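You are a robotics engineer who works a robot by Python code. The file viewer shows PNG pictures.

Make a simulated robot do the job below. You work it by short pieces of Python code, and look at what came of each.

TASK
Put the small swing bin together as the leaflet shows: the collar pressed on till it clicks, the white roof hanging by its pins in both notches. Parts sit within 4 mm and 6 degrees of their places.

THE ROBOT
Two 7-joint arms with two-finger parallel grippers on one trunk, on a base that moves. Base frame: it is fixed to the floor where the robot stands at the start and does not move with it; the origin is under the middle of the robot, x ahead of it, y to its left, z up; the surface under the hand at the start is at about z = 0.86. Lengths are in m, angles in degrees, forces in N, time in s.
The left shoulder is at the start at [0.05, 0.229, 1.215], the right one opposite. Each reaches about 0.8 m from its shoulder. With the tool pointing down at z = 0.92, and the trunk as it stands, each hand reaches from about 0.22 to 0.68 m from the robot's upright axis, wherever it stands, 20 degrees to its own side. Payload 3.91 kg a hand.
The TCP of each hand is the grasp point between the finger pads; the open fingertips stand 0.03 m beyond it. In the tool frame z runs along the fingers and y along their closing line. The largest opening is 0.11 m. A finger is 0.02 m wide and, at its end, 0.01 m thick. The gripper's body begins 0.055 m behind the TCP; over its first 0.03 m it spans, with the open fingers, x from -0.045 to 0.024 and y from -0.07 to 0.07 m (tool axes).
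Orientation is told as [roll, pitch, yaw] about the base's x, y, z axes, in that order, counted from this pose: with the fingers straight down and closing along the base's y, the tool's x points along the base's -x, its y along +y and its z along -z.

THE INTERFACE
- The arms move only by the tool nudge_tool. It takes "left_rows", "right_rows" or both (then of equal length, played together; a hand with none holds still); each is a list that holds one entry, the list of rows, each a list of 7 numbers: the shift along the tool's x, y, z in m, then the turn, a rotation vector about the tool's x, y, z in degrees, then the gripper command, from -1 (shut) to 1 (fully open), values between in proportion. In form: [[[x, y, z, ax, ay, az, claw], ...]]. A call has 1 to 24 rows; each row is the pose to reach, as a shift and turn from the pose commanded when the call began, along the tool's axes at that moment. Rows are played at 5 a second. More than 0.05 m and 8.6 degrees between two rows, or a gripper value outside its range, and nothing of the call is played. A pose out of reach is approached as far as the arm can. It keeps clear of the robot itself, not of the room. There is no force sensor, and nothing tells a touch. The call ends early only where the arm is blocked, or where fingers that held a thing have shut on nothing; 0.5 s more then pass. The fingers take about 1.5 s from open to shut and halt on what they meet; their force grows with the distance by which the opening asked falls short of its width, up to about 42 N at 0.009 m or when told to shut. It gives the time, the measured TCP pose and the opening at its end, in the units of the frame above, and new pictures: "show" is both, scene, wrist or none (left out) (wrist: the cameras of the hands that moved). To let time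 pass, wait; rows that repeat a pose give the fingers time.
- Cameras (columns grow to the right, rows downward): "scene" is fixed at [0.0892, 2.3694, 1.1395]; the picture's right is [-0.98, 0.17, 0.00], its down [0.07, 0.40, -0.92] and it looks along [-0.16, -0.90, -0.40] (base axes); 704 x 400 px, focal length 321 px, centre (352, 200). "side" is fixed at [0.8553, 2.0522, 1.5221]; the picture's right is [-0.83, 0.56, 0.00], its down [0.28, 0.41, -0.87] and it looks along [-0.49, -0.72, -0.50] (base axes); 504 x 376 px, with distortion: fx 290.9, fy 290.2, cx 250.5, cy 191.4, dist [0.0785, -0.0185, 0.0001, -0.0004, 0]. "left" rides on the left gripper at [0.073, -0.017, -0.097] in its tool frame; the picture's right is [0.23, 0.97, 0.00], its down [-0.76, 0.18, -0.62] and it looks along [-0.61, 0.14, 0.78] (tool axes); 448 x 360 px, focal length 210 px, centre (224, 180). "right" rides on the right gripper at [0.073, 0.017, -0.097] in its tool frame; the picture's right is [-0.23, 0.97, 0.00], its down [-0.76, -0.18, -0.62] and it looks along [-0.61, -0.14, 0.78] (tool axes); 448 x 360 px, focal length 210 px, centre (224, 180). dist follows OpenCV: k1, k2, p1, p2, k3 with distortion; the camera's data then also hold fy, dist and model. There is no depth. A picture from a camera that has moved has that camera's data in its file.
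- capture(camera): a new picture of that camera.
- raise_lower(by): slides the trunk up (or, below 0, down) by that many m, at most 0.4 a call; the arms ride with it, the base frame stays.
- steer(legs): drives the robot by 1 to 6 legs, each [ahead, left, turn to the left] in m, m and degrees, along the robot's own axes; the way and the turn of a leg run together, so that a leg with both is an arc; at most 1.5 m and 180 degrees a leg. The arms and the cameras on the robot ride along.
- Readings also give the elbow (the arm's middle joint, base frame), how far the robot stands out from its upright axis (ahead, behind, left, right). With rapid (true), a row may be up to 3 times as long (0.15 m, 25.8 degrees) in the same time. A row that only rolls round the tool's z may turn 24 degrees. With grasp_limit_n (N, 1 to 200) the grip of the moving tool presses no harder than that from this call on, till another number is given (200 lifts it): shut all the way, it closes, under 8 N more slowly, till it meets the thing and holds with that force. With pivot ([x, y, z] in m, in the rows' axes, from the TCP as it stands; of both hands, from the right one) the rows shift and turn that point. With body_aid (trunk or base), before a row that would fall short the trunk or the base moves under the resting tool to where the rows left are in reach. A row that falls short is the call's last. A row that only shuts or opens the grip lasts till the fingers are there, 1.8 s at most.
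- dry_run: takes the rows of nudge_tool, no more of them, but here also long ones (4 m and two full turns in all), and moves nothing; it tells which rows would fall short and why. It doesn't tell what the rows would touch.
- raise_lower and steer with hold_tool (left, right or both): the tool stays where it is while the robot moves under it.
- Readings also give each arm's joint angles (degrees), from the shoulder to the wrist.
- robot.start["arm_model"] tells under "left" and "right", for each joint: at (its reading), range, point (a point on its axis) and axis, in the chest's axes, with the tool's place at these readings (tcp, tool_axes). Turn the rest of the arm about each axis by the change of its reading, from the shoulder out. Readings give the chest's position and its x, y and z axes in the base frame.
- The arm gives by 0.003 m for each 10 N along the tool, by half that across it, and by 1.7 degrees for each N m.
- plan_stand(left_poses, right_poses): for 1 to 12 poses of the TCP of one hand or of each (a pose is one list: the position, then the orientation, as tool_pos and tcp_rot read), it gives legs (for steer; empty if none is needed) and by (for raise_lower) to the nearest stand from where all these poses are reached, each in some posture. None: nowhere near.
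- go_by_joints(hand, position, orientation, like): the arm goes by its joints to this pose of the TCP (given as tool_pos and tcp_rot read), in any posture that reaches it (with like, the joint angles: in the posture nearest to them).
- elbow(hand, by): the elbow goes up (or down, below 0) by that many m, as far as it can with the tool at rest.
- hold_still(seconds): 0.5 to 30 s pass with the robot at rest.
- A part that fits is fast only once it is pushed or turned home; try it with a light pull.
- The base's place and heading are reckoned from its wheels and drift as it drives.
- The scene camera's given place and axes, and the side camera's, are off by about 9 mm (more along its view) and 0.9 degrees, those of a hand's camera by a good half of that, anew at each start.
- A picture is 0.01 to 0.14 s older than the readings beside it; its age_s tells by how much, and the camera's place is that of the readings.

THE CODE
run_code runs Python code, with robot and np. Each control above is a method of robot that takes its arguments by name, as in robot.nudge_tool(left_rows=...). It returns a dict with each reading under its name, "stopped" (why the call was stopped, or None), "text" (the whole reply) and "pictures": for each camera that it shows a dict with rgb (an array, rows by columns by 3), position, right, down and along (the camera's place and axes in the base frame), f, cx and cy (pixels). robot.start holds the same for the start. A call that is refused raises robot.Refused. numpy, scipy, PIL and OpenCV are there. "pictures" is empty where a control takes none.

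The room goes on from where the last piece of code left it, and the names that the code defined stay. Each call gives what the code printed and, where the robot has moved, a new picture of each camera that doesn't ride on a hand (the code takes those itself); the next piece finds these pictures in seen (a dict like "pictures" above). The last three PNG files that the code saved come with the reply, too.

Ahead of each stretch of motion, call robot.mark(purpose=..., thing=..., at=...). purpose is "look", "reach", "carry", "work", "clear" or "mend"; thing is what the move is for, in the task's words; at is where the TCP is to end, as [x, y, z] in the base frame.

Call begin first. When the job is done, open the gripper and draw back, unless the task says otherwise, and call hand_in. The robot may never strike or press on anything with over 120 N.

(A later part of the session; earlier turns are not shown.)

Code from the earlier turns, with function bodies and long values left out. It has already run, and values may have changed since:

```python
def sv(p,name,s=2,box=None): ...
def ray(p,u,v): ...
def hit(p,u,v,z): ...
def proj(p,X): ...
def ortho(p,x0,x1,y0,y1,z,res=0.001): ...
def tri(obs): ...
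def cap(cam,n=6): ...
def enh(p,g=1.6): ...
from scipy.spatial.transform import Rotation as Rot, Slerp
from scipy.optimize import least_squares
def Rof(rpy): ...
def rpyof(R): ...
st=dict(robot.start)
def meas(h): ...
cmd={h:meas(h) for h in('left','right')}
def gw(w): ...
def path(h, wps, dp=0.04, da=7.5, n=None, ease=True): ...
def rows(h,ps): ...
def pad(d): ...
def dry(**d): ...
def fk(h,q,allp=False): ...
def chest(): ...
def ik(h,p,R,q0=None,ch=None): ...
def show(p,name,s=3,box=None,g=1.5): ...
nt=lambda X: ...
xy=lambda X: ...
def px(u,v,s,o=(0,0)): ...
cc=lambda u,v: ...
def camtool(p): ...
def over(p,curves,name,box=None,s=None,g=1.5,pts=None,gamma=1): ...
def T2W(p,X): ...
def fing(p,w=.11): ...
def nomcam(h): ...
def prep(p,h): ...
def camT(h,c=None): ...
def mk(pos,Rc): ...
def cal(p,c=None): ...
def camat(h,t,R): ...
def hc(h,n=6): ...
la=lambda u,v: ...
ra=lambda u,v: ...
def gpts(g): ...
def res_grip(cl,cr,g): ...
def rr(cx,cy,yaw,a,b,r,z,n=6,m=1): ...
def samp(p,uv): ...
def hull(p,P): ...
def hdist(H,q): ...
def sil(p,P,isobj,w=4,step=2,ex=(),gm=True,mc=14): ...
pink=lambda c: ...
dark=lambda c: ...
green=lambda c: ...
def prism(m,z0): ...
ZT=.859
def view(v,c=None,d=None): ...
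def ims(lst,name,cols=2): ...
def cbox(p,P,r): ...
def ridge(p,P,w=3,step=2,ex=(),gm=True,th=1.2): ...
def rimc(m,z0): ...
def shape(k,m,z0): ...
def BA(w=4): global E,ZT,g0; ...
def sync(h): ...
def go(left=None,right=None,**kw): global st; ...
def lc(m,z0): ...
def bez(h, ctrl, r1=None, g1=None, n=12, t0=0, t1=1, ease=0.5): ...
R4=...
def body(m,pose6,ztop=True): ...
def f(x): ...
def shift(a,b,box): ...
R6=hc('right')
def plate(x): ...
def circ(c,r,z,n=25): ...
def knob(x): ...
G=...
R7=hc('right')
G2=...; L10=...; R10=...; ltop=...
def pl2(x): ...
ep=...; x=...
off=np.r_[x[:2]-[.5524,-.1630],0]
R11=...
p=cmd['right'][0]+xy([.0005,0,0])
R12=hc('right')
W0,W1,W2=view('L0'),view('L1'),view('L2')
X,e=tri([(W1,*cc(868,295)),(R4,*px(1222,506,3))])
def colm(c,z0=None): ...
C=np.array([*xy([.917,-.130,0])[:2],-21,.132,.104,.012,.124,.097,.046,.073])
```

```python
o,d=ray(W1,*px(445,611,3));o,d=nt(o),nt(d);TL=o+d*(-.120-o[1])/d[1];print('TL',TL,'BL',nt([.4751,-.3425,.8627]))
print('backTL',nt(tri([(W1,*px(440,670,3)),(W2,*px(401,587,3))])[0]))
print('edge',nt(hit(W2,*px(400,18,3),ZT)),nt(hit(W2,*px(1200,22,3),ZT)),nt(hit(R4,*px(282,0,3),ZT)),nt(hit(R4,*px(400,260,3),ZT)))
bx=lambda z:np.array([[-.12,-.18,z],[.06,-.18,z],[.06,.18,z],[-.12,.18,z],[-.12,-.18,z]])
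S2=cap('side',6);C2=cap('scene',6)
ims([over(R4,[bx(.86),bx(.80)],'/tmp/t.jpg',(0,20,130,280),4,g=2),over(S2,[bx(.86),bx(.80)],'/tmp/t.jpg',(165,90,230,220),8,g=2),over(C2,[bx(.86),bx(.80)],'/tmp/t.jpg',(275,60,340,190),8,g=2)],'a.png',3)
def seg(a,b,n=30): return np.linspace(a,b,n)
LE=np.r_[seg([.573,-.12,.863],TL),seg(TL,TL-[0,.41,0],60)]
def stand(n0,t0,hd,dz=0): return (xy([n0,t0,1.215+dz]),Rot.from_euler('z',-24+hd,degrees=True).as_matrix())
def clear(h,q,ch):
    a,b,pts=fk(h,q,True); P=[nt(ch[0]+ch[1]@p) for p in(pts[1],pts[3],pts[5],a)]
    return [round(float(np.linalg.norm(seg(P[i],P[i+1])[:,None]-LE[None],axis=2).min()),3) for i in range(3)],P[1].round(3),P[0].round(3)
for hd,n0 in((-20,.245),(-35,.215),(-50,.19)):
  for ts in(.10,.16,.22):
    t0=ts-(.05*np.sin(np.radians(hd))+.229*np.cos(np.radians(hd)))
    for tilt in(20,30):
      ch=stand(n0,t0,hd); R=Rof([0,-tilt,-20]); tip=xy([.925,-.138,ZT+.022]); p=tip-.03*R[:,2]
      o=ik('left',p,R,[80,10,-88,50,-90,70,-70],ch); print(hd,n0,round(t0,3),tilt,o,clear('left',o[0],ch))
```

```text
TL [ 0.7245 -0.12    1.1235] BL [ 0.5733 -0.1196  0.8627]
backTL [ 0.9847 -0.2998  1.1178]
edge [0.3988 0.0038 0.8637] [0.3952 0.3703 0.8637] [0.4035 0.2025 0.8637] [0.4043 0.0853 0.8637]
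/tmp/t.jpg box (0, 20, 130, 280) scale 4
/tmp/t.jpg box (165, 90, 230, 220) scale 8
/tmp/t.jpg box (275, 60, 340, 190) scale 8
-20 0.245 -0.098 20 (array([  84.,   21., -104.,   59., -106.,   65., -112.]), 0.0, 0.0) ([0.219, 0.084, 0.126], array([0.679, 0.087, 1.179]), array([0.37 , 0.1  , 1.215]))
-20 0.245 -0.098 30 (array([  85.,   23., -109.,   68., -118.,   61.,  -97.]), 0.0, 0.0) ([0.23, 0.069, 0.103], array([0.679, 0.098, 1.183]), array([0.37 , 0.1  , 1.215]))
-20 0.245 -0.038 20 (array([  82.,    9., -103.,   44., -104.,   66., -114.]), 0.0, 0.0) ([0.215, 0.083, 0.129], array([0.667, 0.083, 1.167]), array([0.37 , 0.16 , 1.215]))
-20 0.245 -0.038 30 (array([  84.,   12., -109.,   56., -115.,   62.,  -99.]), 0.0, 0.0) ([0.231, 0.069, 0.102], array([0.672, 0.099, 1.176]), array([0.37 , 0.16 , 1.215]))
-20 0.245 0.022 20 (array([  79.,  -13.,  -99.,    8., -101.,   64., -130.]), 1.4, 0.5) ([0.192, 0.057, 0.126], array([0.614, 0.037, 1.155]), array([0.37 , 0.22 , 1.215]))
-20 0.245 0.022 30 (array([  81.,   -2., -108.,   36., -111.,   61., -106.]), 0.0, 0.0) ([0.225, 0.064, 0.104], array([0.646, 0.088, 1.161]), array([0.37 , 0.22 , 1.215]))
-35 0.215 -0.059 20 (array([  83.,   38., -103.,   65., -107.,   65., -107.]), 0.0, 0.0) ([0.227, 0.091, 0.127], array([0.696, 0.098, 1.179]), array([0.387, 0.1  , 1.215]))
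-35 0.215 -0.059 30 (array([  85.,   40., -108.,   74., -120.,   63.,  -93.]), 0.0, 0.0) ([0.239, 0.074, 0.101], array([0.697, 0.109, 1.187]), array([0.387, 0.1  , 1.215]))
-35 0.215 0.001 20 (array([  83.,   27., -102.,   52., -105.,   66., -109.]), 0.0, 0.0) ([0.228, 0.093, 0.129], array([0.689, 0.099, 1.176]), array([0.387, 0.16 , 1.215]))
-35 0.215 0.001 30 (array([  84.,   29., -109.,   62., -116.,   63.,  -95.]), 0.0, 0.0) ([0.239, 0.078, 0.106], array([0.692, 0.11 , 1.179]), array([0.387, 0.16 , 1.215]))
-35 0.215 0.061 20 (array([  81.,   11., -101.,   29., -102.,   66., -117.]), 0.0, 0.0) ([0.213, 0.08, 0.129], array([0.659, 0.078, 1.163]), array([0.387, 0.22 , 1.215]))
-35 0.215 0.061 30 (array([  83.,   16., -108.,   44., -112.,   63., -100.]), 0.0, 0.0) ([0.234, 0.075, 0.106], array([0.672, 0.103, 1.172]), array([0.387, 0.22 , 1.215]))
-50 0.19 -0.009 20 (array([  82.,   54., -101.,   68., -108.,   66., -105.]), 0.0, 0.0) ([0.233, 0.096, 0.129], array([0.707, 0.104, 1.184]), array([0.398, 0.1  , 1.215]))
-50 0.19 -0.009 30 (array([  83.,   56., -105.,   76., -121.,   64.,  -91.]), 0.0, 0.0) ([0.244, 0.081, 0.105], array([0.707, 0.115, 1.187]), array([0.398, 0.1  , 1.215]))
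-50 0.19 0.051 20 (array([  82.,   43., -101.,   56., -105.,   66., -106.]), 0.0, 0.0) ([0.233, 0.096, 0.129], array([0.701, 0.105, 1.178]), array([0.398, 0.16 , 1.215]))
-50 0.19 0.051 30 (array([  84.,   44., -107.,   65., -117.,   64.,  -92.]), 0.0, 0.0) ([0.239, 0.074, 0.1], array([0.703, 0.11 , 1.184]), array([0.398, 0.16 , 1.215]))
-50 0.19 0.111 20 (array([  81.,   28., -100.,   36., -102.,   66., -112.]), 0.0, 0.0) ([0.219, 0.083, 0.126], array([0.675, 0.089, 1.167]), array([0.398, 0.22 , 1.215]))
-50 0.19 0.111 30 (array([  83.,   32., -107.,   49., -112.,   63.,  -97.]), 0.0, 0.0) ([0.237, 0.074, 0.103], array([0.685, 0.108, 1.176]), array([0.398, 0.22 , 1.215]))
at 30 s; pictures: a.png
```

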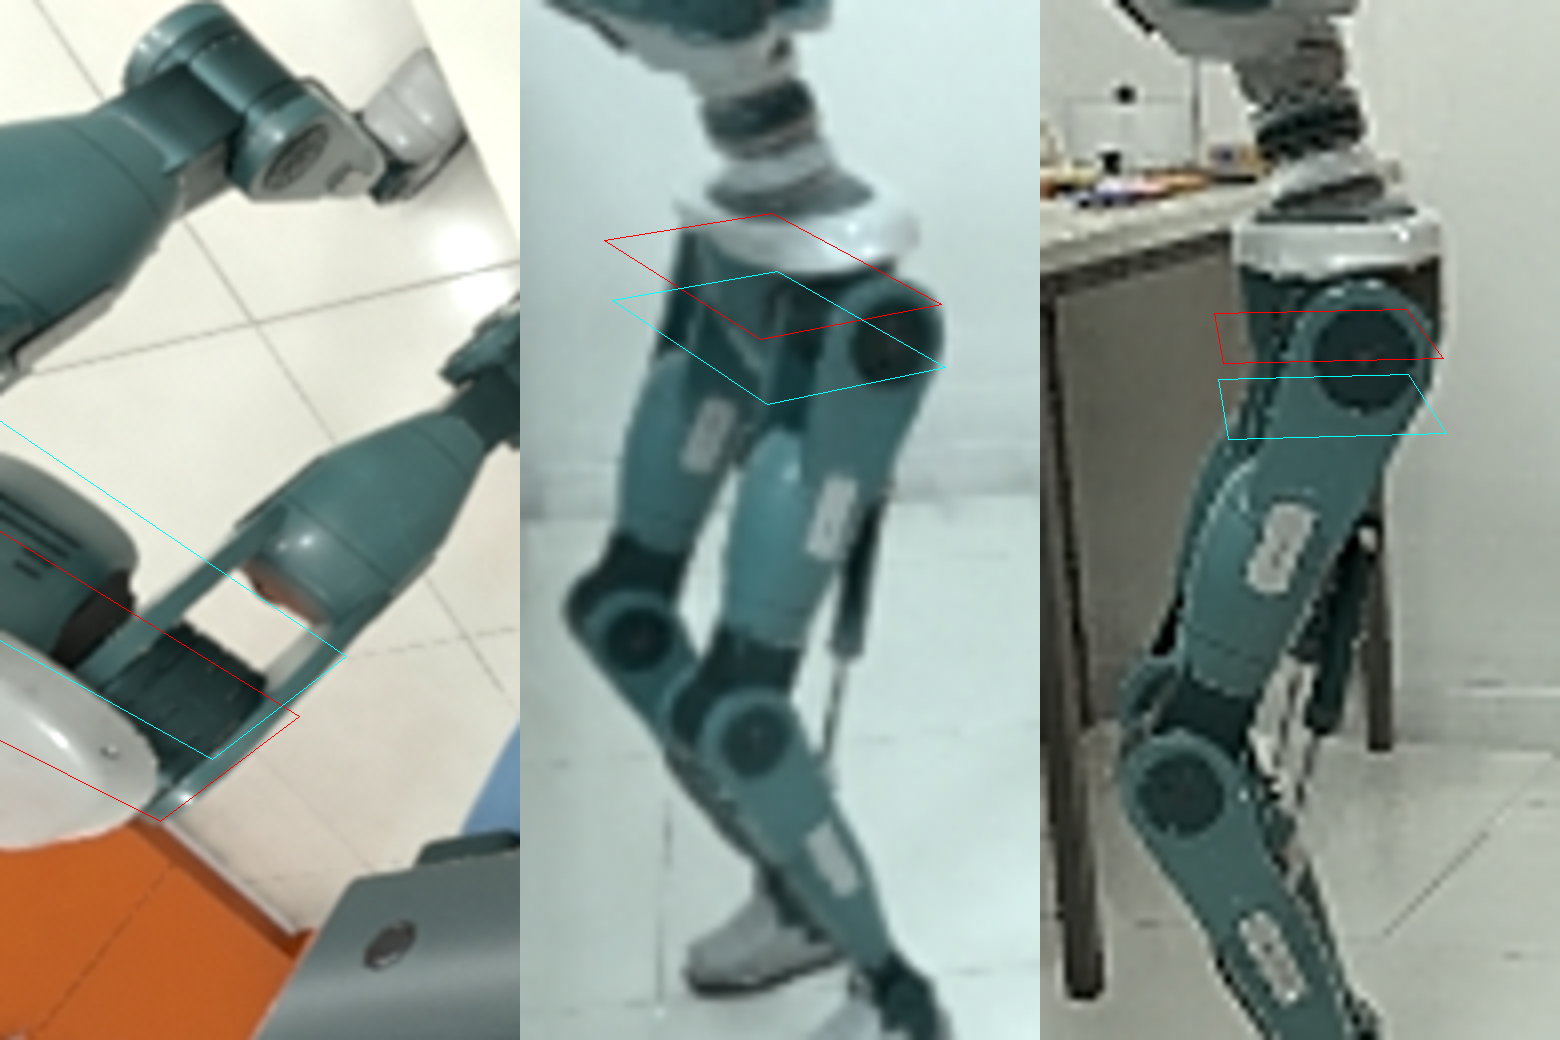

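```python
chB=stand(.22,-.035,-38);chC=stand(.12,.06,-5)
for tilt in(0,6,10,14):
    R=Rof([0,-tilt,-20]); p=xy([.930,-.137,ZT+.02])-.03*R[:,2]
    o=ik('left',p,R,[80,10,-88,50,-90,70,-70],chB); print(tilt,o,clear('left',o[0],chB))
R=Rof([0,-10,67.5]);print('place',ik('left',[.553,-.163,1.03],R,[80,40,-88,90,-90,70,-30],chC))
def torob(ch,p,R): return ch[1].T@(np.array(p)-ch[0]*[1,1,0]),ch[1].T@R
def toworld(ch,p,R): return ch[1]@np.array(p)+ch[0]*[1,1,0],ch[1]@R
pk=(xy([.47,-.17,1.13]),Rof([0,-36,50])); pkr=torob(chC,*pk)
print('park',pkr[0],rpyof(pkr[1]),ik('right',*pkr,[70,70,-70,120,-90,80,140]),'at B',nt(toworld(chB,*pkr)[0]))
print(proj(camat('right',*pk),[[.553,-.163,.985],[.553,-.163,1.06],[.40,-.335,.89]]))
print('roof',ik('right',[.40,-.335,.92],Rof([0,0,62]),[70,70,-70,120,-90,80,140],chC),ik('right',[.553,-.163,1.09],Rof([0,0,67.5]),[70,70,-70,120,-90,80,140],chC))
plr=torob(chB,xy([.73,.06,1.10]),Rof([0,-10,-20]));print('left pre',plr[0],rpyof(plr[1]),ik('left',*plr))
```

```text
0 (array([  79.,   28.,  -91.,   32.,  -90.,   79., -134.]), 0.0, 0.0) ([0.171, 0.114, 0.206], array([0.698, 0.044, 1.161]), array([0.4  , 0.115, 1.215]))
6 (array([  80.,   34.,  -94.,   46.,  -94.,   74., -124.]), 0.0, 0.0) ([0.202, 0.121, 0.184], array([0.705, 0.076, 1.167]), array([0.4  , 0.115, 1.215]))
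10 (array([  81.,   36.,  -97.,   52.,  -97.,   71., -119.]), 0.0, 0.0) ([0.212, 0.118, 0.17], array([0.707, 0.086, 1.172]), array([0.4  , 0.115, 1.215]))
14 (array([  82.,   38.,  -99.,   58., -101.,   69., -113.]), 0.0, 0.0) ([0.224, 0.113, 0.155], array([0.708, 0.097, 1.176]), array([0.4  , 0.115, 1.215]))
place (array([ 94.,  18., -95.,  92., -88.,  96.,  -9.]), 0.0, 0.0)
park [ 0.3687 -0.1986  1.13  ] [  0. -36.  79.] (array([ 76.,  74., -60., 125., -67.,  74., 152.]), 0.0, 0.0) at B [ 0.3883 -0.4185  1.13  ]
[[226.7627 144.7436]
 [232.0695 179.9783]
 [185.7973 -19.4394]]
roof (array([  67.,   46.,  -83.,  113., -108.,   88.,  156.]), 0.0, 0.0) (array([ 91.,   3., -80.,  80., -91., 100., 160.]), 0.0, 0.0)
left pre [0.3434 0.3888 1.1   ] [ -0. -10.  42.] (array([   3.,  117.,   -3.,  126.,  -77.,   72., -103.]), 0.0, 0.0)
at 30 s; pictures: none, as the robot has not moved
```

```python
p,R=cmd['right']
robot.mark(purpose='clear',thing='green grate',at=[.369,-.199,1.13])
go(right=[(p,R,gw(.032)),(p+[0,0,.012],R,gw(.032)),(p+[0,0,.032],R,gw(.032)),(p+[0,0,.055],R,gw(.032))])
R13=hc('right');L13=hc('left')
pr=bez('right',[[.535,-.166,1.11],[.44,-.19,1.13],[.369,-.199,1.13]],[0,-36,79],gw(.05),n=13)
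pl=bez('left',[[.40,.42,1.11]],[0,-14,0],n=13)
r=dry(left=pl,right=pr)
if 'every row' in r['text']: go(left=pl,right=pr)
Gk=G.copy();Gk[:3]=[.5524,-.163,67.5];Gk[[6,8,9]]+=.006
over(R13,ltop+[plate(Gk)[:25],knob(Gk)[:25]],'a.png',(100,20,360,230),5,gamma=.7);
print(st['text'])
```

```text
right cmd [ 0.5509 -0.162   1.0565] [  0.       0.     157.5824] read [0.5515, -0.1636, 1.0569] [-0.4, 0.1, 157.8] w 0.0316 q [93.6, 29.7, -90.0, 75.7, -87.4, 92.1, 68.2] el [0.328, -0.3645, 1.2328]
t 31.9 chest [0.0003, 0.0012, 1.215]
13 rows: every row is in reach
left cmd [0.4  0.42 1.11] [ -0. -14.  -0.] read [0.3979, 0.4193, 1.1104] [-0.2, -14.2, 0.1] w 0.11 q [94.3, 87.0, -79.2, 113.9, -89.9, 91.1, -153.1] el [0.0869, 0.5369, 1.2225]
right cmd [ 0.369 -0.199  1.13 ] [  0. -36.  79.] read [0.3712, -0.2021, 1.13] [0.0, -35.9, 78.9] w 0.0499 q [92.5, 75.6, -78.6, 125.1, -63.8, 69.3, 149.9] el [0.1468, -0.5214, 1.225]
t 35.1 chest [0.0005, 0.0012, 1.2145]
a.png box (100, 20, 360, 230) scale 5
time_s: 35.1
left_tool_pos: [0.3979, 0.4193, 1.1104]
left_tcp_rot: [-0.2, -14.2, 0.1]
left_gripper_width: 0.11
left_joint angles: [94.3, 87.0, -79.2, 113.9, -89.9, 91.1, -153.1]
left_elbow: [0.0869, 0.5369, 1.2225]
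right_tool_pos: [0.3712, -0.2021, 1.13]
right_tcp_rot: [0.0, -35.9, 78.9]
right_gripper_width: 0.0499
right_joint angles: [92.5, 75.6, -78.6, 125.1, -63.8, 69.3, 149.9]
right_elbow: [0.1468, -0.5214, 1.225]
left joints allow a turn about the tool's z of: [20.0, -320.0]
right joints allow a turn about the tool's z of: [20.0, -320.0]
trunk travel left (down, up): [-0.435, 0.068]
robot x, y, heading: [0.0007, 0.0007, -0.1]
stands out: [0.428, 0.295, 0.597, 0.589]
chest position: [0.0005, 0.0012, 1.2145]
chest axes: [[1.0, 0.0, -0.0002], [0.0, 1.0, 0.0], [0.0002, 0.0, 1.0]]
at 35 s; pictures: scene, side, a.png
```

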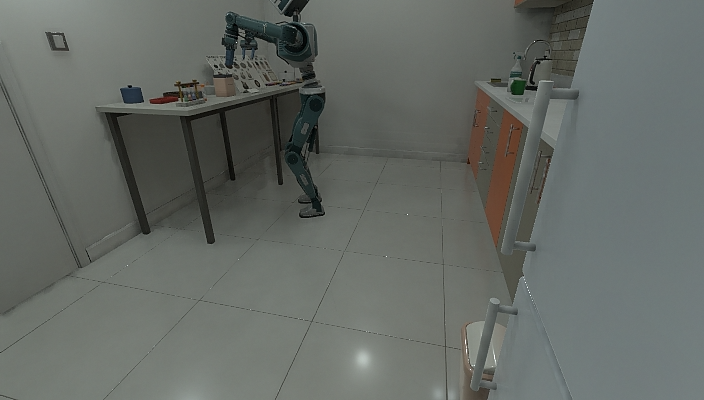

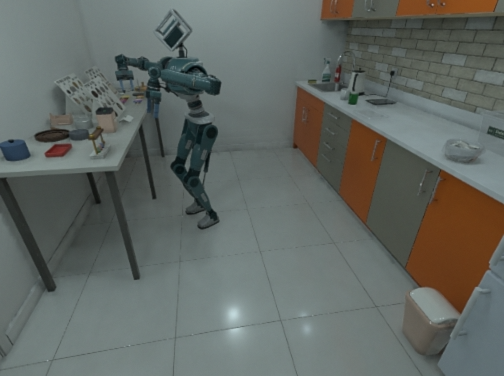

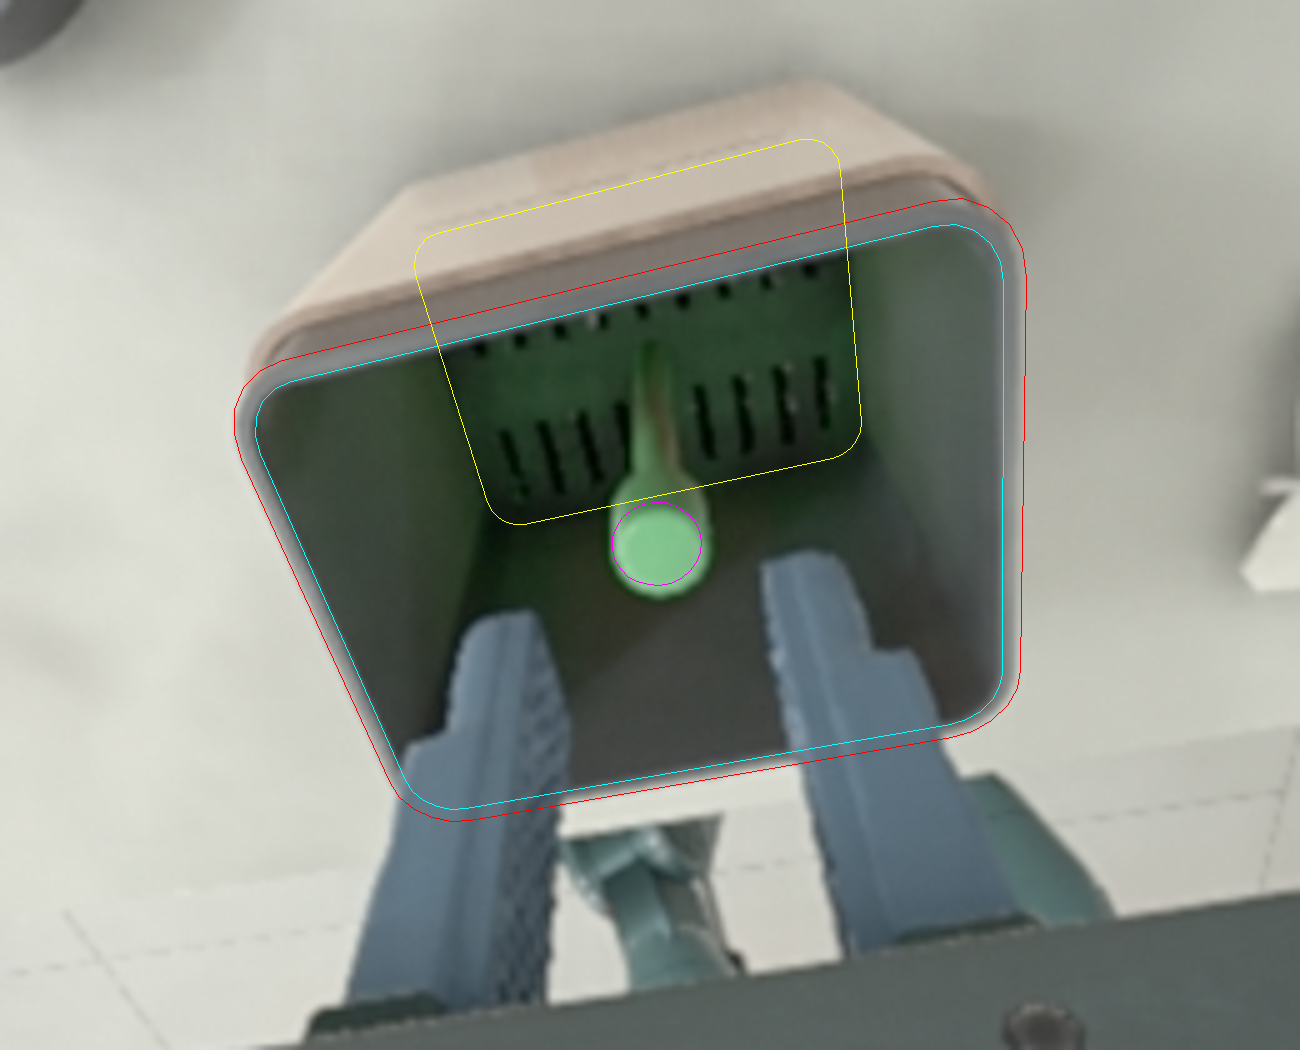

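```python
def leg(x,y,hd):
    x0,y0,h0=st['robot x, y, heading']; th=np.radians(hd-h0); d=Rot.from_euler('z',-h0,degrees=True).apply([x-x0,y-y0,0])[:2]
    Vm=np.eye(2) if abs(th)<1e-6 else np.array([[np.sin(th),-(1-np.cos(th))],[1-np.cos(th),np.sin(th)]])/th
    return [float(a) for a in np.r_[np.linalg.solve(Vm,d),hd-h0]]
R14=hc('right');L14=hc('left')
lg=leg(*chB[0][:2],-62);print(lg)
robot.mark(purpose='reach',thing='collar',at=[float(a) for a in toworld(chB,*cmd['left'])[0]])
st=robot.steer(legs=[lg]);print(st['stopped'],st['text'])
print(nt([*st['robot x, y, heading'][:2],0]))
L15=hc('left');R15=hc('right')
C=np.array([*xy([.933,-.137,0])[:2],-20,.132,.104,.012,.124,.097,.044,.072])
over(L15,colm(C)+[xy(LE.T).T,circ([.7412,-.0948],.004,.9006),circ(xy([.7739,.0079,0]),.005,.9167)],'a.png');over(R15,[xy(LE.T).T,[[.4294,-.2805,.8881]]],'b.png');
```

```text
[0.23358914712235296, -0.009132007601649799, -61.9]
stopped in leg 1: the robot was blocked (the scanner: something stands in the base's way); the commanded pose is now the measured one time_s: 42.5
left_tool_pos: [0.7516, -0.2439, 1.1101]
left_tcp_rot: [-0.1, -14.1, -59.3]
left_gripper_width: 0.11
left_joint angles: [94.3, 87.0, -79.2, 113.9, -89.9, 91.1, -153.1]
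left_elbow: [0.693, 0.0833, 1.2213]
right_tool_pos: [0.2043, -0.5363, 1.1287]
right_tcp_rot: [0.1, -36.0, 19.7]
right_gripper_width: 0.0499
right_joint angles: [92.6, 75.5, -78.6, 125.0, -63.8, 69.4, 149.8]
right_elbow: [-0.1904, -0.5101, 1.221]
trunk travel left (down, up): [-0.435, 0.068]
robot x, y, heading: [0.1874, -0.1178, -59.4]
stands out: [0.428, 0.295, 0.597, 0.588]
chest position: [0.1863, -0.1165, 1.215]
chest axes: [[0.5106, -0.8598, 0.0], [0.8598, 0.5106, 0.0], [0.0, 0.0, 1.0]]
stopped in leg 1: the robot was blocked (the scanner: something stands in the base's way); the commanded pose is now the measured one
[ 0.2191 -0.0314  0.    ]
a.png box (0, 0, 448, 360) scale 3
b.png box (0, 0, 448, 360) scale 3
at 43 s; pictures: scene, side, a.png, b.png
```

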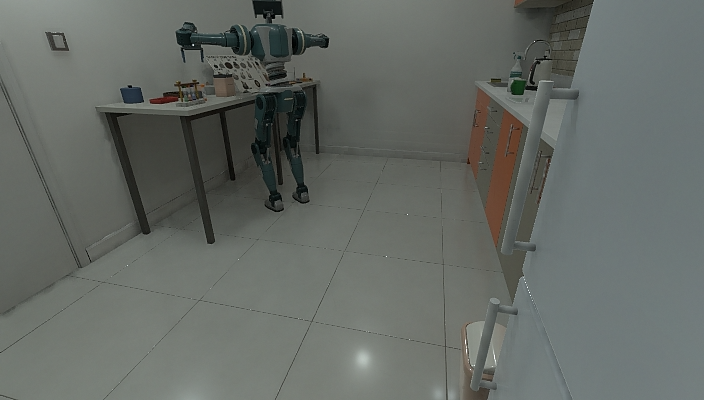

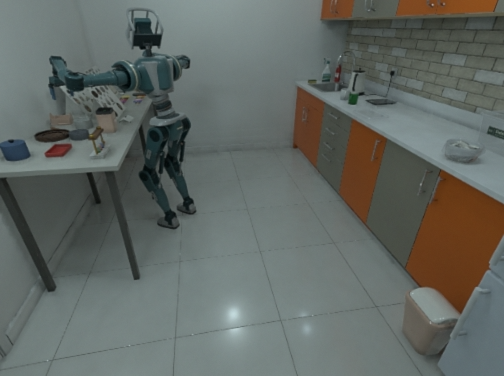

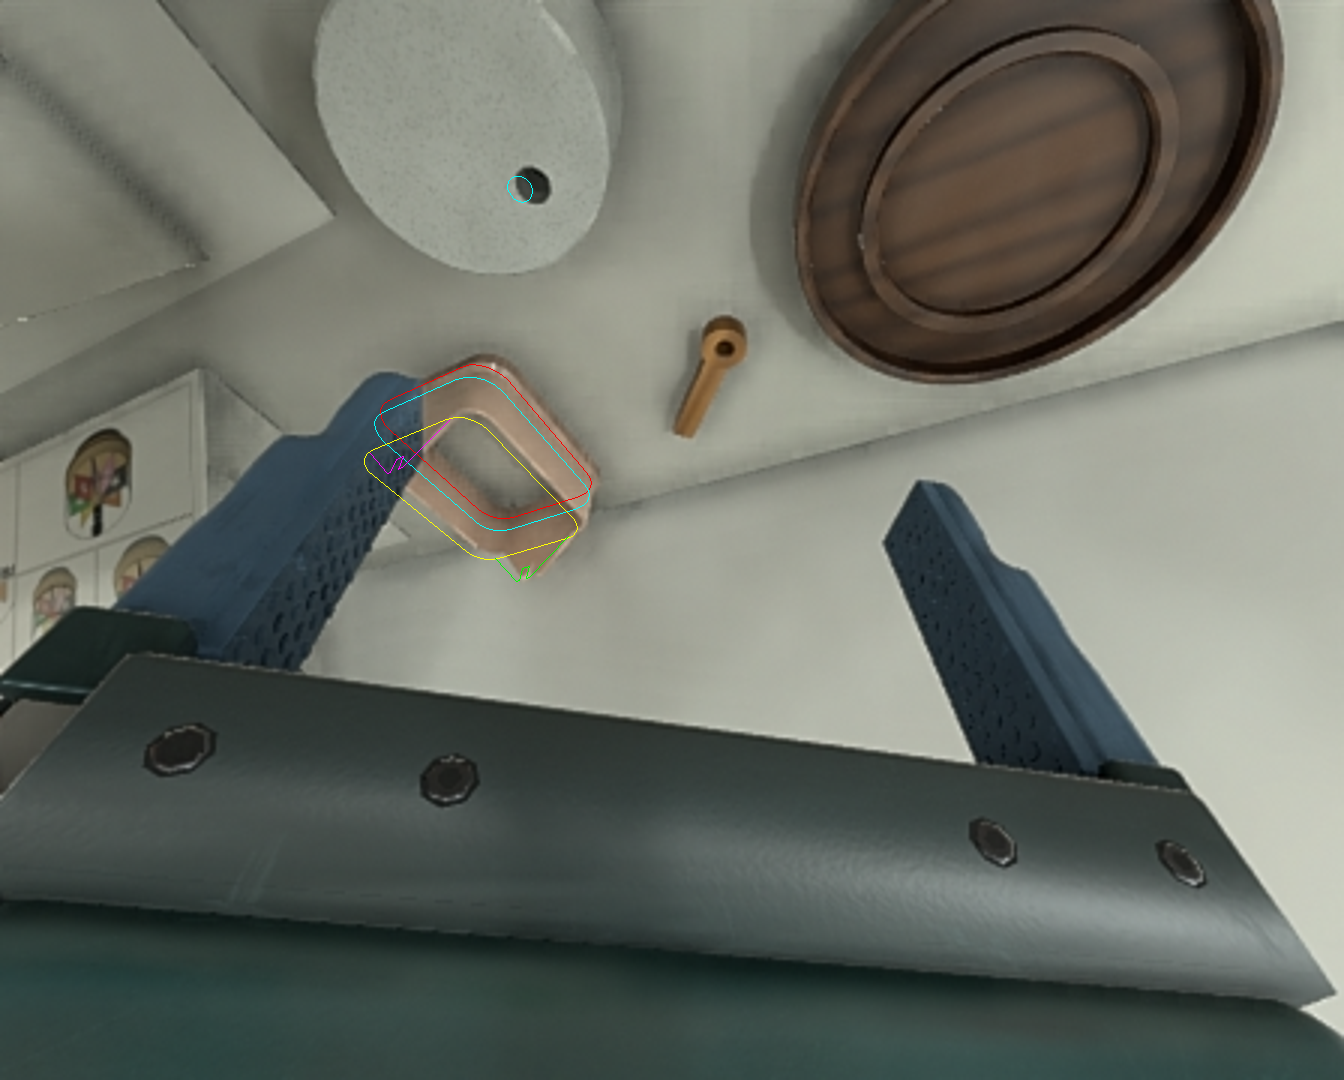

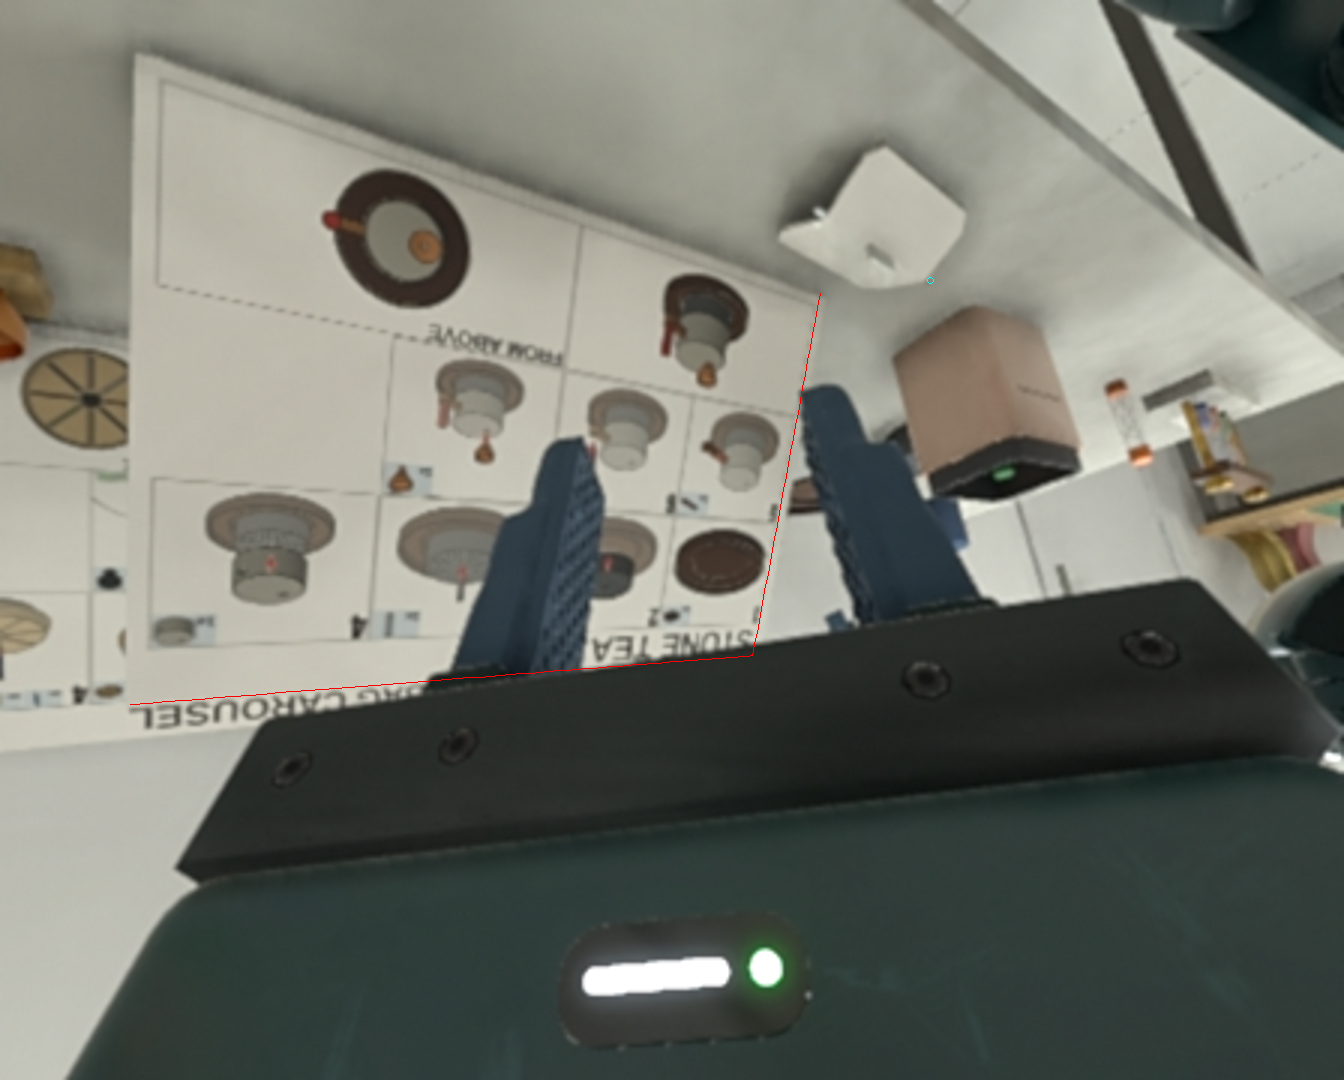

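```python
def sync(h):
    p=prep(cap(h,1),h); a,Ra=p['pose']; b,Rb=meas(h); cmd[h]=((a+b)/2,Rot.from_matrix([Ra,Rb]).mean().as_matrix()); print(h,'is at',cmd[h][0],rpyof(cmd[h][1]))
sync('left');sync('right')
c0=proj(L15,[*C[:2],ZT+.03])[0]; C[:2]=hit(L15,*(c0+[8/3,-7/3]),ZT+.03)[:2];print(nt([*C[:2],0]))
tilt=5;Rg=Rof([0,-tilt,-20]);pg=np.r_[C[:2],ZT+.019]-.03*Rg[:,2]
ph=pg+[0,0,.068]
pl=bez('left',[xy([.885,-.03,1.09]),ph+[0,0,.06],ph],Rg,n=10,t1=.8)
q=None
for p,R,g in pl+[(pg,Rg,1)]:
    o=ik('left',p,R,q);q=o[0];print(nt(p),o,clear('left',q,chest())[:2])
dry(left=pl+[(pg,Rg,1)]);
```

```text
left is at [ 0.7512 -0.2441  1.1104] [ -0.127  -14.0627 -59.3295]
right is at [ 0.204  -0.5367  1.1289] [  0.1226 -35.9719  19.7134]
[ 0.9291 -0.1274  0.    ]
[0.7981 0.0681 1.1076] (array([  94.,   83.,  -80.,  110.,  -91.,   92., -148.]), 0.0, 0.0) ([0.415, 0.274, 0.205], array([0.614, 0.344, 1.222]))
[0.8149 0.0479 1.1031] (array([  94.,   77.,  -81.,  105.,  -92.,   92., -142.]), 0.0, 0.0) ([0.409, 0.255, 0.188], array([0.635, 0.319, 1.224]))
[0.8342 0.0231 1.0965] (array([  94.,   71.,  -82.,   99.,  -94.,   93., -138.]), 0.0, 0.0) ([0.398, 0.24, 0.18], array([0.654, 0.292, 1.226]))
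[ 0.8545 -0.0048  1.0875] (array([  93.,   64.,  -83.,   91.,  -95.,   92., -134.]), 0.0, 0.0) ([0.378, 0.223, 0.171], array([0.672, 0.259, 1.225]))
[ 0.8744 -0.0343  1.0758] (array([  92.,   57.,  -84.,   83.,  -96.,   92., -130.]), 0.0, 0.0) ([0.353, 0.207, 0.165], array([0.686, 0.224, 1.224]))
[ 0.8926 -0.0636  1.061 ] (array([  91.,   50.,  -85.,   73.,  -97.,   91., -128.]), 0.0, 0.0) ([0.321, 0.198, 0.172], array([0.696, 0.187, 1.22 ]))
[ 0.9079 -0.0903  1.043 ] (array([  89.,   42.,  -85.,   63.,  -97.,   90., -126.]), 0.0, 0.0) ([0.279, 0.175, 0.171], array([0.701, 0.144, 1.212]))
[ 0.919  -0.1117  1.022 ] (array([  88.,   36.,  -86.,   52.,  -98.,   88., -124.]), 0.0, 0.0) ([0.247, 0.164, 0.188], array([0.701, 0.111, 1.207]))
[ 0.925  -0.1243  0.9995] (array([  86.,   32.,  -86.,   46.,  -98.,   86., -126.]), 0.0, 0.0) ([0.224, 0.147, 0.19], array([0.699, 0.09 , 1.197]))
[ 0.9265 -0.1276  0.9806] (array([  84.,   31.,  -86.,   44.,  -98.,   84., -127.]), 0.0, 0.0) ([0.216, 0.138, 0.19], array([0.697, 0.085, 1.188]))
[ 0.9265 -0.1276  0.9126] (array([  78.,   27.,  -87.,   38.,  -99.,   77., -129.]), 0.0, 0.0) ([0.192, 0.114, 0.184], array([0.69 , 0.066, 1.157]))
11 rows: every row is in reach
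at 43 s; pictures: scene, side
```

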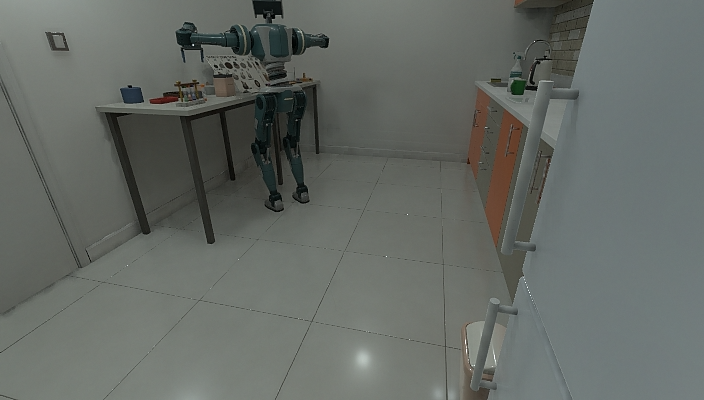

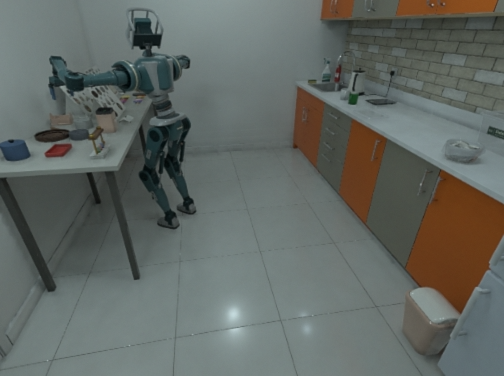

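```python
robot.mark(purpose='reach',thing='collar',at=[float(a) for a in pg])
go(left=pl)
print(clear('left',st['left_joint angles'],chest()))
L16=hc('left');print(L16['pose'][0],rpyof(L16['pose'][1]))
over(L16,colm(C),'a.png',(120,0,330,200));over(L16,[],'b.png',(120,0,330,200));
```

```text
left cmd [ 0.7945 -0.4934  0.9806] [ -0.  -5. -20.] read [0.7923, -0.4944, 0.9809] [0.0, -5.0, -19.8] w 0.11 q [83.6, 30.5, -85.2, 44.3, -99.0, 84.2, -126.5] el [0.6694, -0.2103, 1.1839]
t 45.0 chest [0.1872, -0.1174, 1.2161]
([0.213, 0.135, 0.188], array([0.698, 0.082, 1.187]), array([0.392, 0.127, 1.216]))
[ 0.7923 -0.4938  0.9807] [ -0.0163  -4.9011 -19.7337]
a.png box (120, 0, 330, 200) scale 5
b.png box (120, 0, 330, 200) scale 5
at 45 s; pictures: scene, side, a.png, b.png
```

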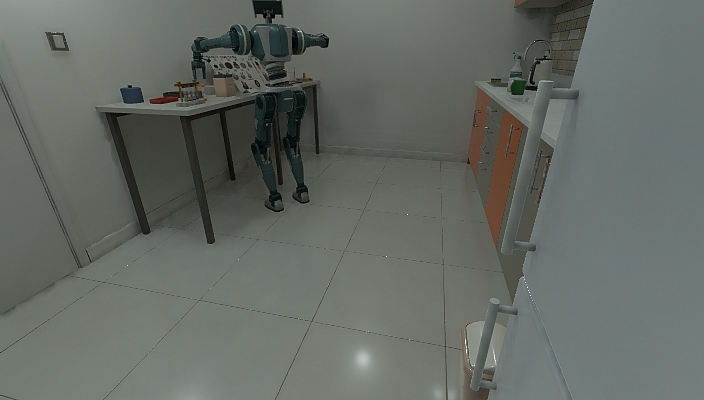

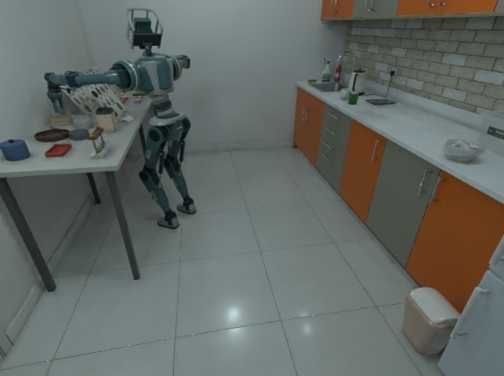

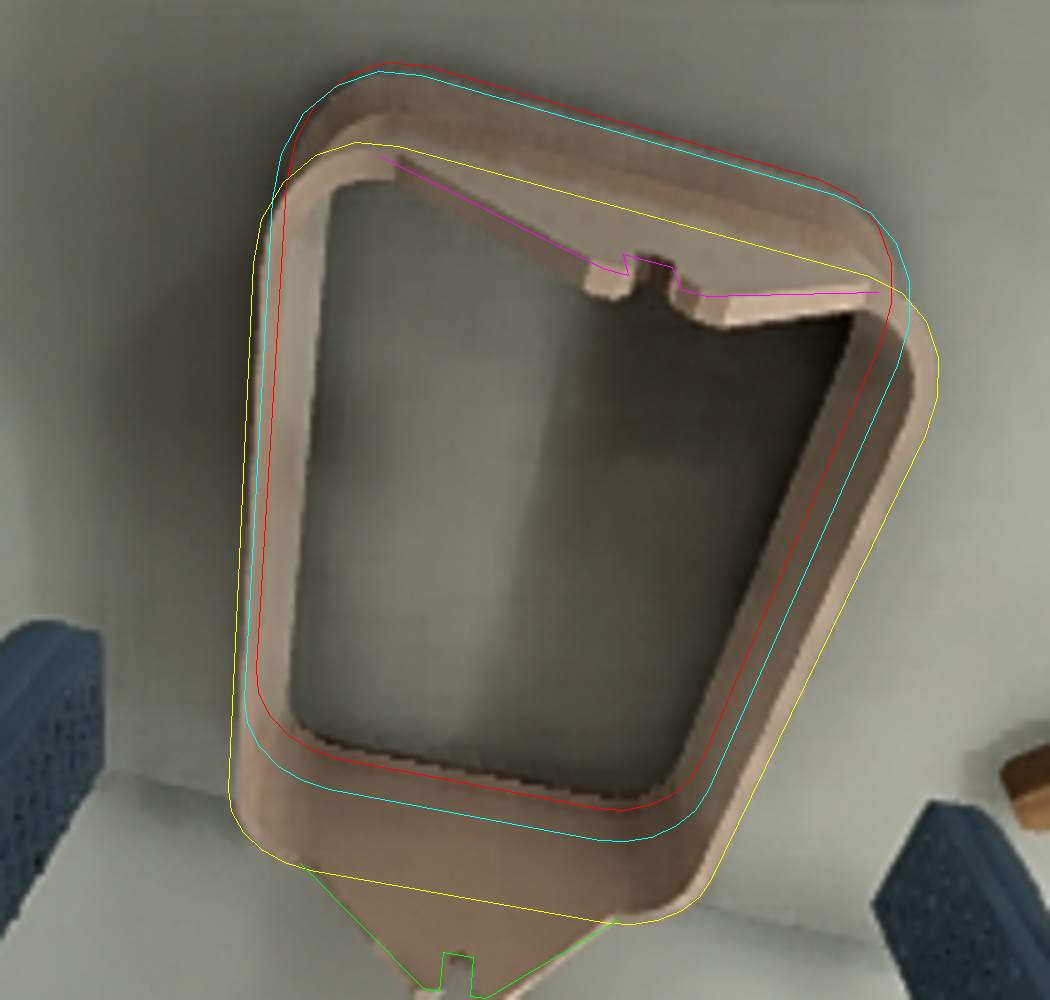

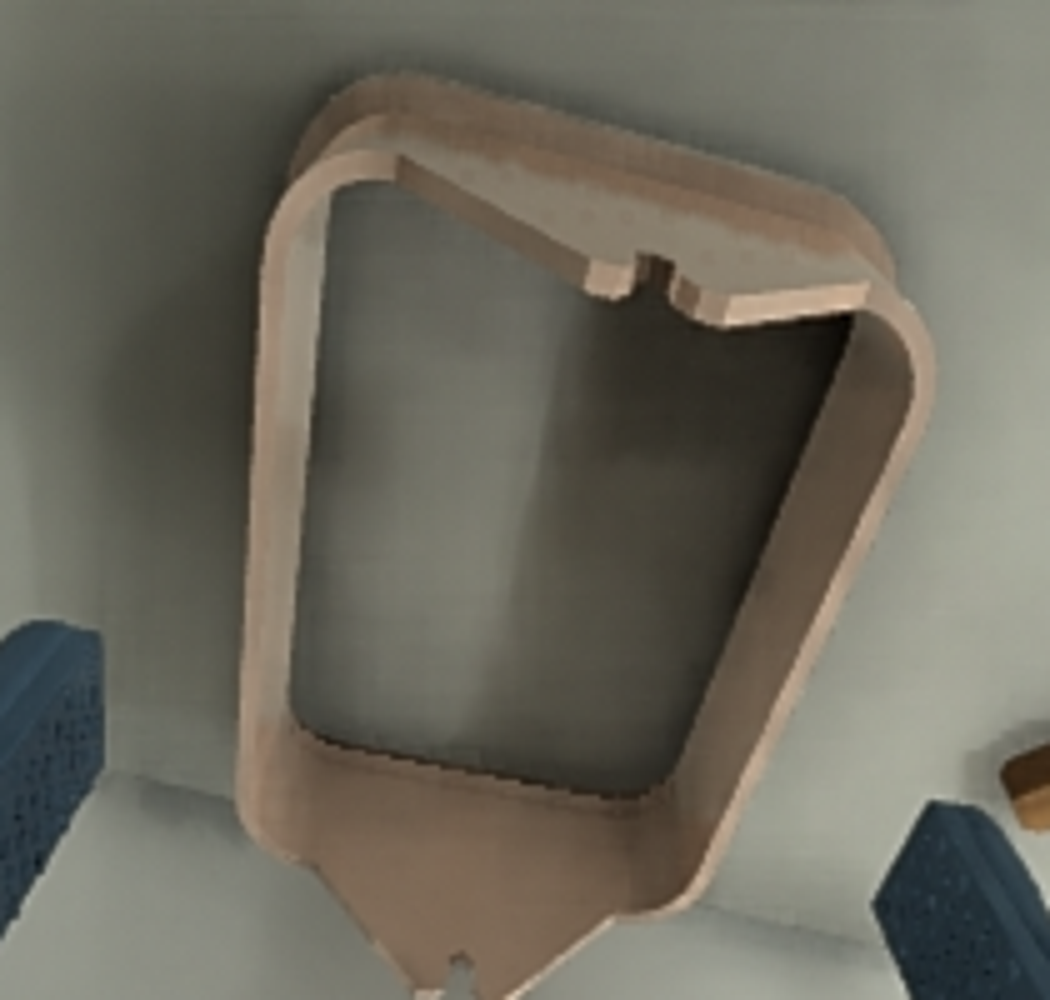

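```python
sync('left')
pg=np.r_[C[:2]+[0.0002,.0003],ZT+.018]-.03*Rg[:,2]
pl=bez('left',[pg+[0,0,.04],pg],Rg,n=5,t1=.6);pl.append((pl[-1][0],pl[-1][1],-1.))
go(left=pl,grasp_limit_n=40)
print(clear('left',st['left_joint angles'],chest()))
L17=hc('left');print(L17['pose'][0],rpyof(L17['pose'][1]))
over(L17,colm(C),'a.png',(80,0,380,260));
```

```text
left is at [ 0.7923 -0.4941  0.9808] [ -0.0082  -4.9505 -19.7669]
left cmd [ 0.7947 -0.4931  0.9116] [  0.  -5. -20.] read [0.7949, -0.4926, 0.9136] [0.0, -4.9, -20.2] w 0.0954 q [77.3, 27.6, -85.8, 38.1, -99.5, 76.9, -129.6] el [0.661, -0.2176, 1.1516]
t 47.3 chest [0.1872, -0.1174, 1.2161]
([0.195, 0.118, 0.188], array([0.691, 0.069, 1.155]), array([0.392, 0.127, 1.216]))
[ 0.7956 -0.4922  0.9112] [ -0.0249  -4.862  -20.329 ]
a.png box (80, 0, 380, 260) scale 4
at 47 s; pictures: scene, side, a.png
```

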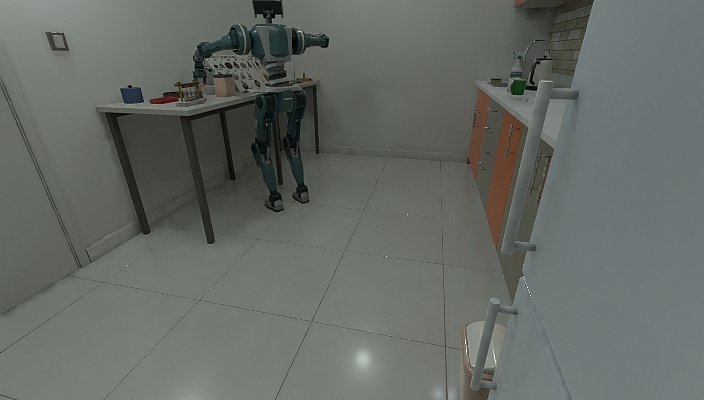

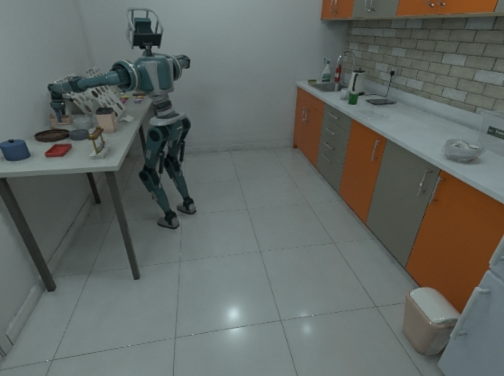

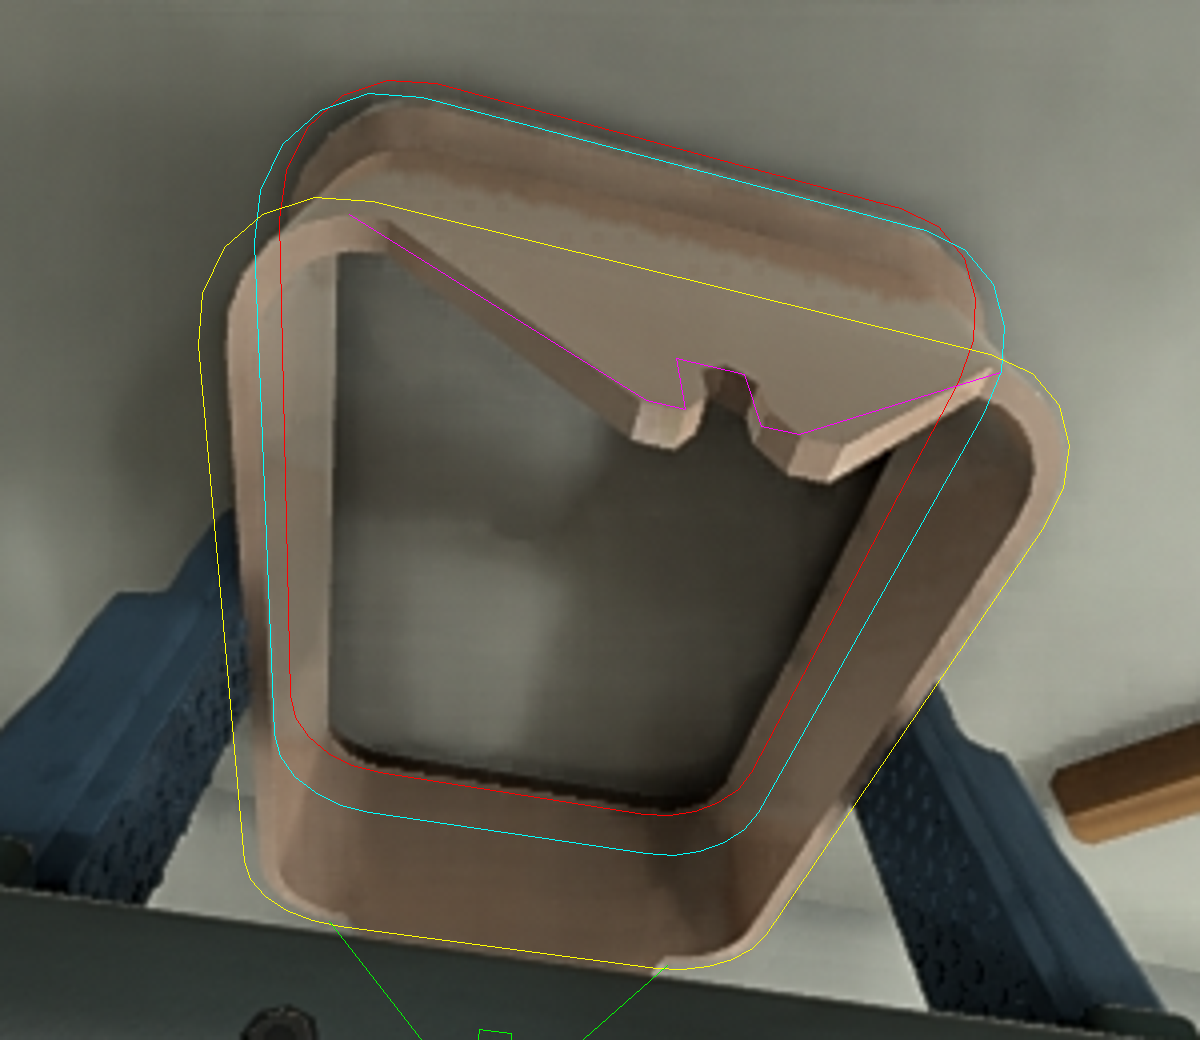

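```python
Rc=Rof([0,-5,67.5])
pl=bez('left',[cmd['left'][0]+[0,0,.12],xy([.905,-.04,1.08]),xy([.88,.07,1.085]),xy([.77,.075,1.085])],Rc,n=18,t0=.25)
q=None
for p,R,g in pl:
    o=ik('left',p,R,q);q=o[0];cp=nt(p+R@[.085,-.017,-.11]);print(nt(p),o,clear('left',q,chest())[0],'cam',np.linalg.norm(LE-cp,axis=1).min().round(3))
dry(left=pl);
```

```text
[ 0.9265 -0.1269  0.9235] (array([  78.,   29.,  -86.,   40., -100.,   78., -128.]), 0.0, 0.0) [0.202, 0.124, 0.188] cam 0.147
[ 0.9261 -0.1255  0.9384] (array([  80.,   30.,  -86.,   42., -100.,   80., -128.]), 0.0, 0.0) [0.208, 0.128, 0.187] cam 0.137
[ 0.9253 -0.1222  0.9557] (array([  81.,   32.,  -85.,   45.,  -99.,   82., -127.]), 0.0, 0.0) [0.219, 0.137, 0.188] cam 0.126
[ 0.9238 -0.1163  0.9746] (array([  83.,   34.,  -85.,   48.,  -99.,   84., -126.]), 0.0, 0.0) [0.231, 0.147, 0.189] cam 0.116
[ 0.9214 -0.1069  0.9941] (array([  84.,   36.,  -85.,   52.,  -99.,   86., -121.]), 0.0, 0.0) [0.242, 0.152, 0.184] cam 0.109
[ 0.9178 -0.0938  1.0131] (array([  86.,   39.,  -84.,   56.,  -99.,   89., -114.]), 0.0, 0.0) [0.26, 0.168, 0.186] cam 0.106
[ 0.9129 -0.0771  1.0303] (array([  87.,   42.,  -84.,   60.,  -99.,   91., -107.]), 0.0, 0.0) [0.277, 0.179, 0.185] cam 0.106
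[ 0.9066 -0.0577  1.045 ] (array([  88.,   46.,  -83.,   65.,  -98.,   94., -100.]), 0.0, 0.0) [0.299, 0.194, 0.184] cam 0.108
[ 0.8987 -0.0365  1.057 ] (array([ 89.,  50., -82.,  70., -98.,  96., -93.]), 0.0, 0.0) [0.319, 0.208, 0.185] cam 0.112
[ 0.889  -0.0148  1.0664] (array([ 89.,  54., -82.,  75., -97.,  98., -85.]), 0.0, 0.0) [0.338, 0.214, 0.185] cam 0.117
[0.8774 0.0065 1.0734] (array([ 90.,  58., -81.,  80., -97., 100., -78.]), 0.0, 0.0) [0.355, 0.226, 0.189] cam 0.122
[0.8637 0.0261 1.0784] (array([ 90.,  63., -80.,  85., -96., 101., -71.]), 0.0, 0.0) [0.373, 0.238, 0.199] cam 0.127
[0.848  0.0431 1.0816] (array([ 90.,  66., -80.,  90., -95., 102., -63.]), 0.0, 0.0) [0.383, 0.235, 0.196] cam 0.131
[0.8308 0.0563 1.0834] (array([ 90.,  70., -80.,  94., -93., 103., -55.]), 0.0, 0.0) [0.394, 0.243, 0.203] cam 0.133
[0.8133 0.0656 1.0844] (array([ 90.,  73., -80.,  99., -92., 104., -47.]), 0.0, 0.0) [0.401, 0.241, 0.203] cam 0.134
[0.7966 0.0712 1.0848] (array([ 90.,  75., -80., 103., -91., 104., -39.]), 0.0, 0.0) [0.404, 0.238, 0.2] cam 0.134
[0.7819 0.074  1.085 ] (array([ 90.,  77., -80., 106., -90., 105., -30.]), 0.0, 0.0) [0.408, 0.239, 0.203] cam 0.135
[0.77  0.075 1.085] (array([ 90.,  78., -80., 108., -88., 105., -22.]), 0.0, 0.0) [0.409, 0.239, 0.2] cam 0.136
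18 rows: every row is in reach
at 47 s; pictures: scene, side
```

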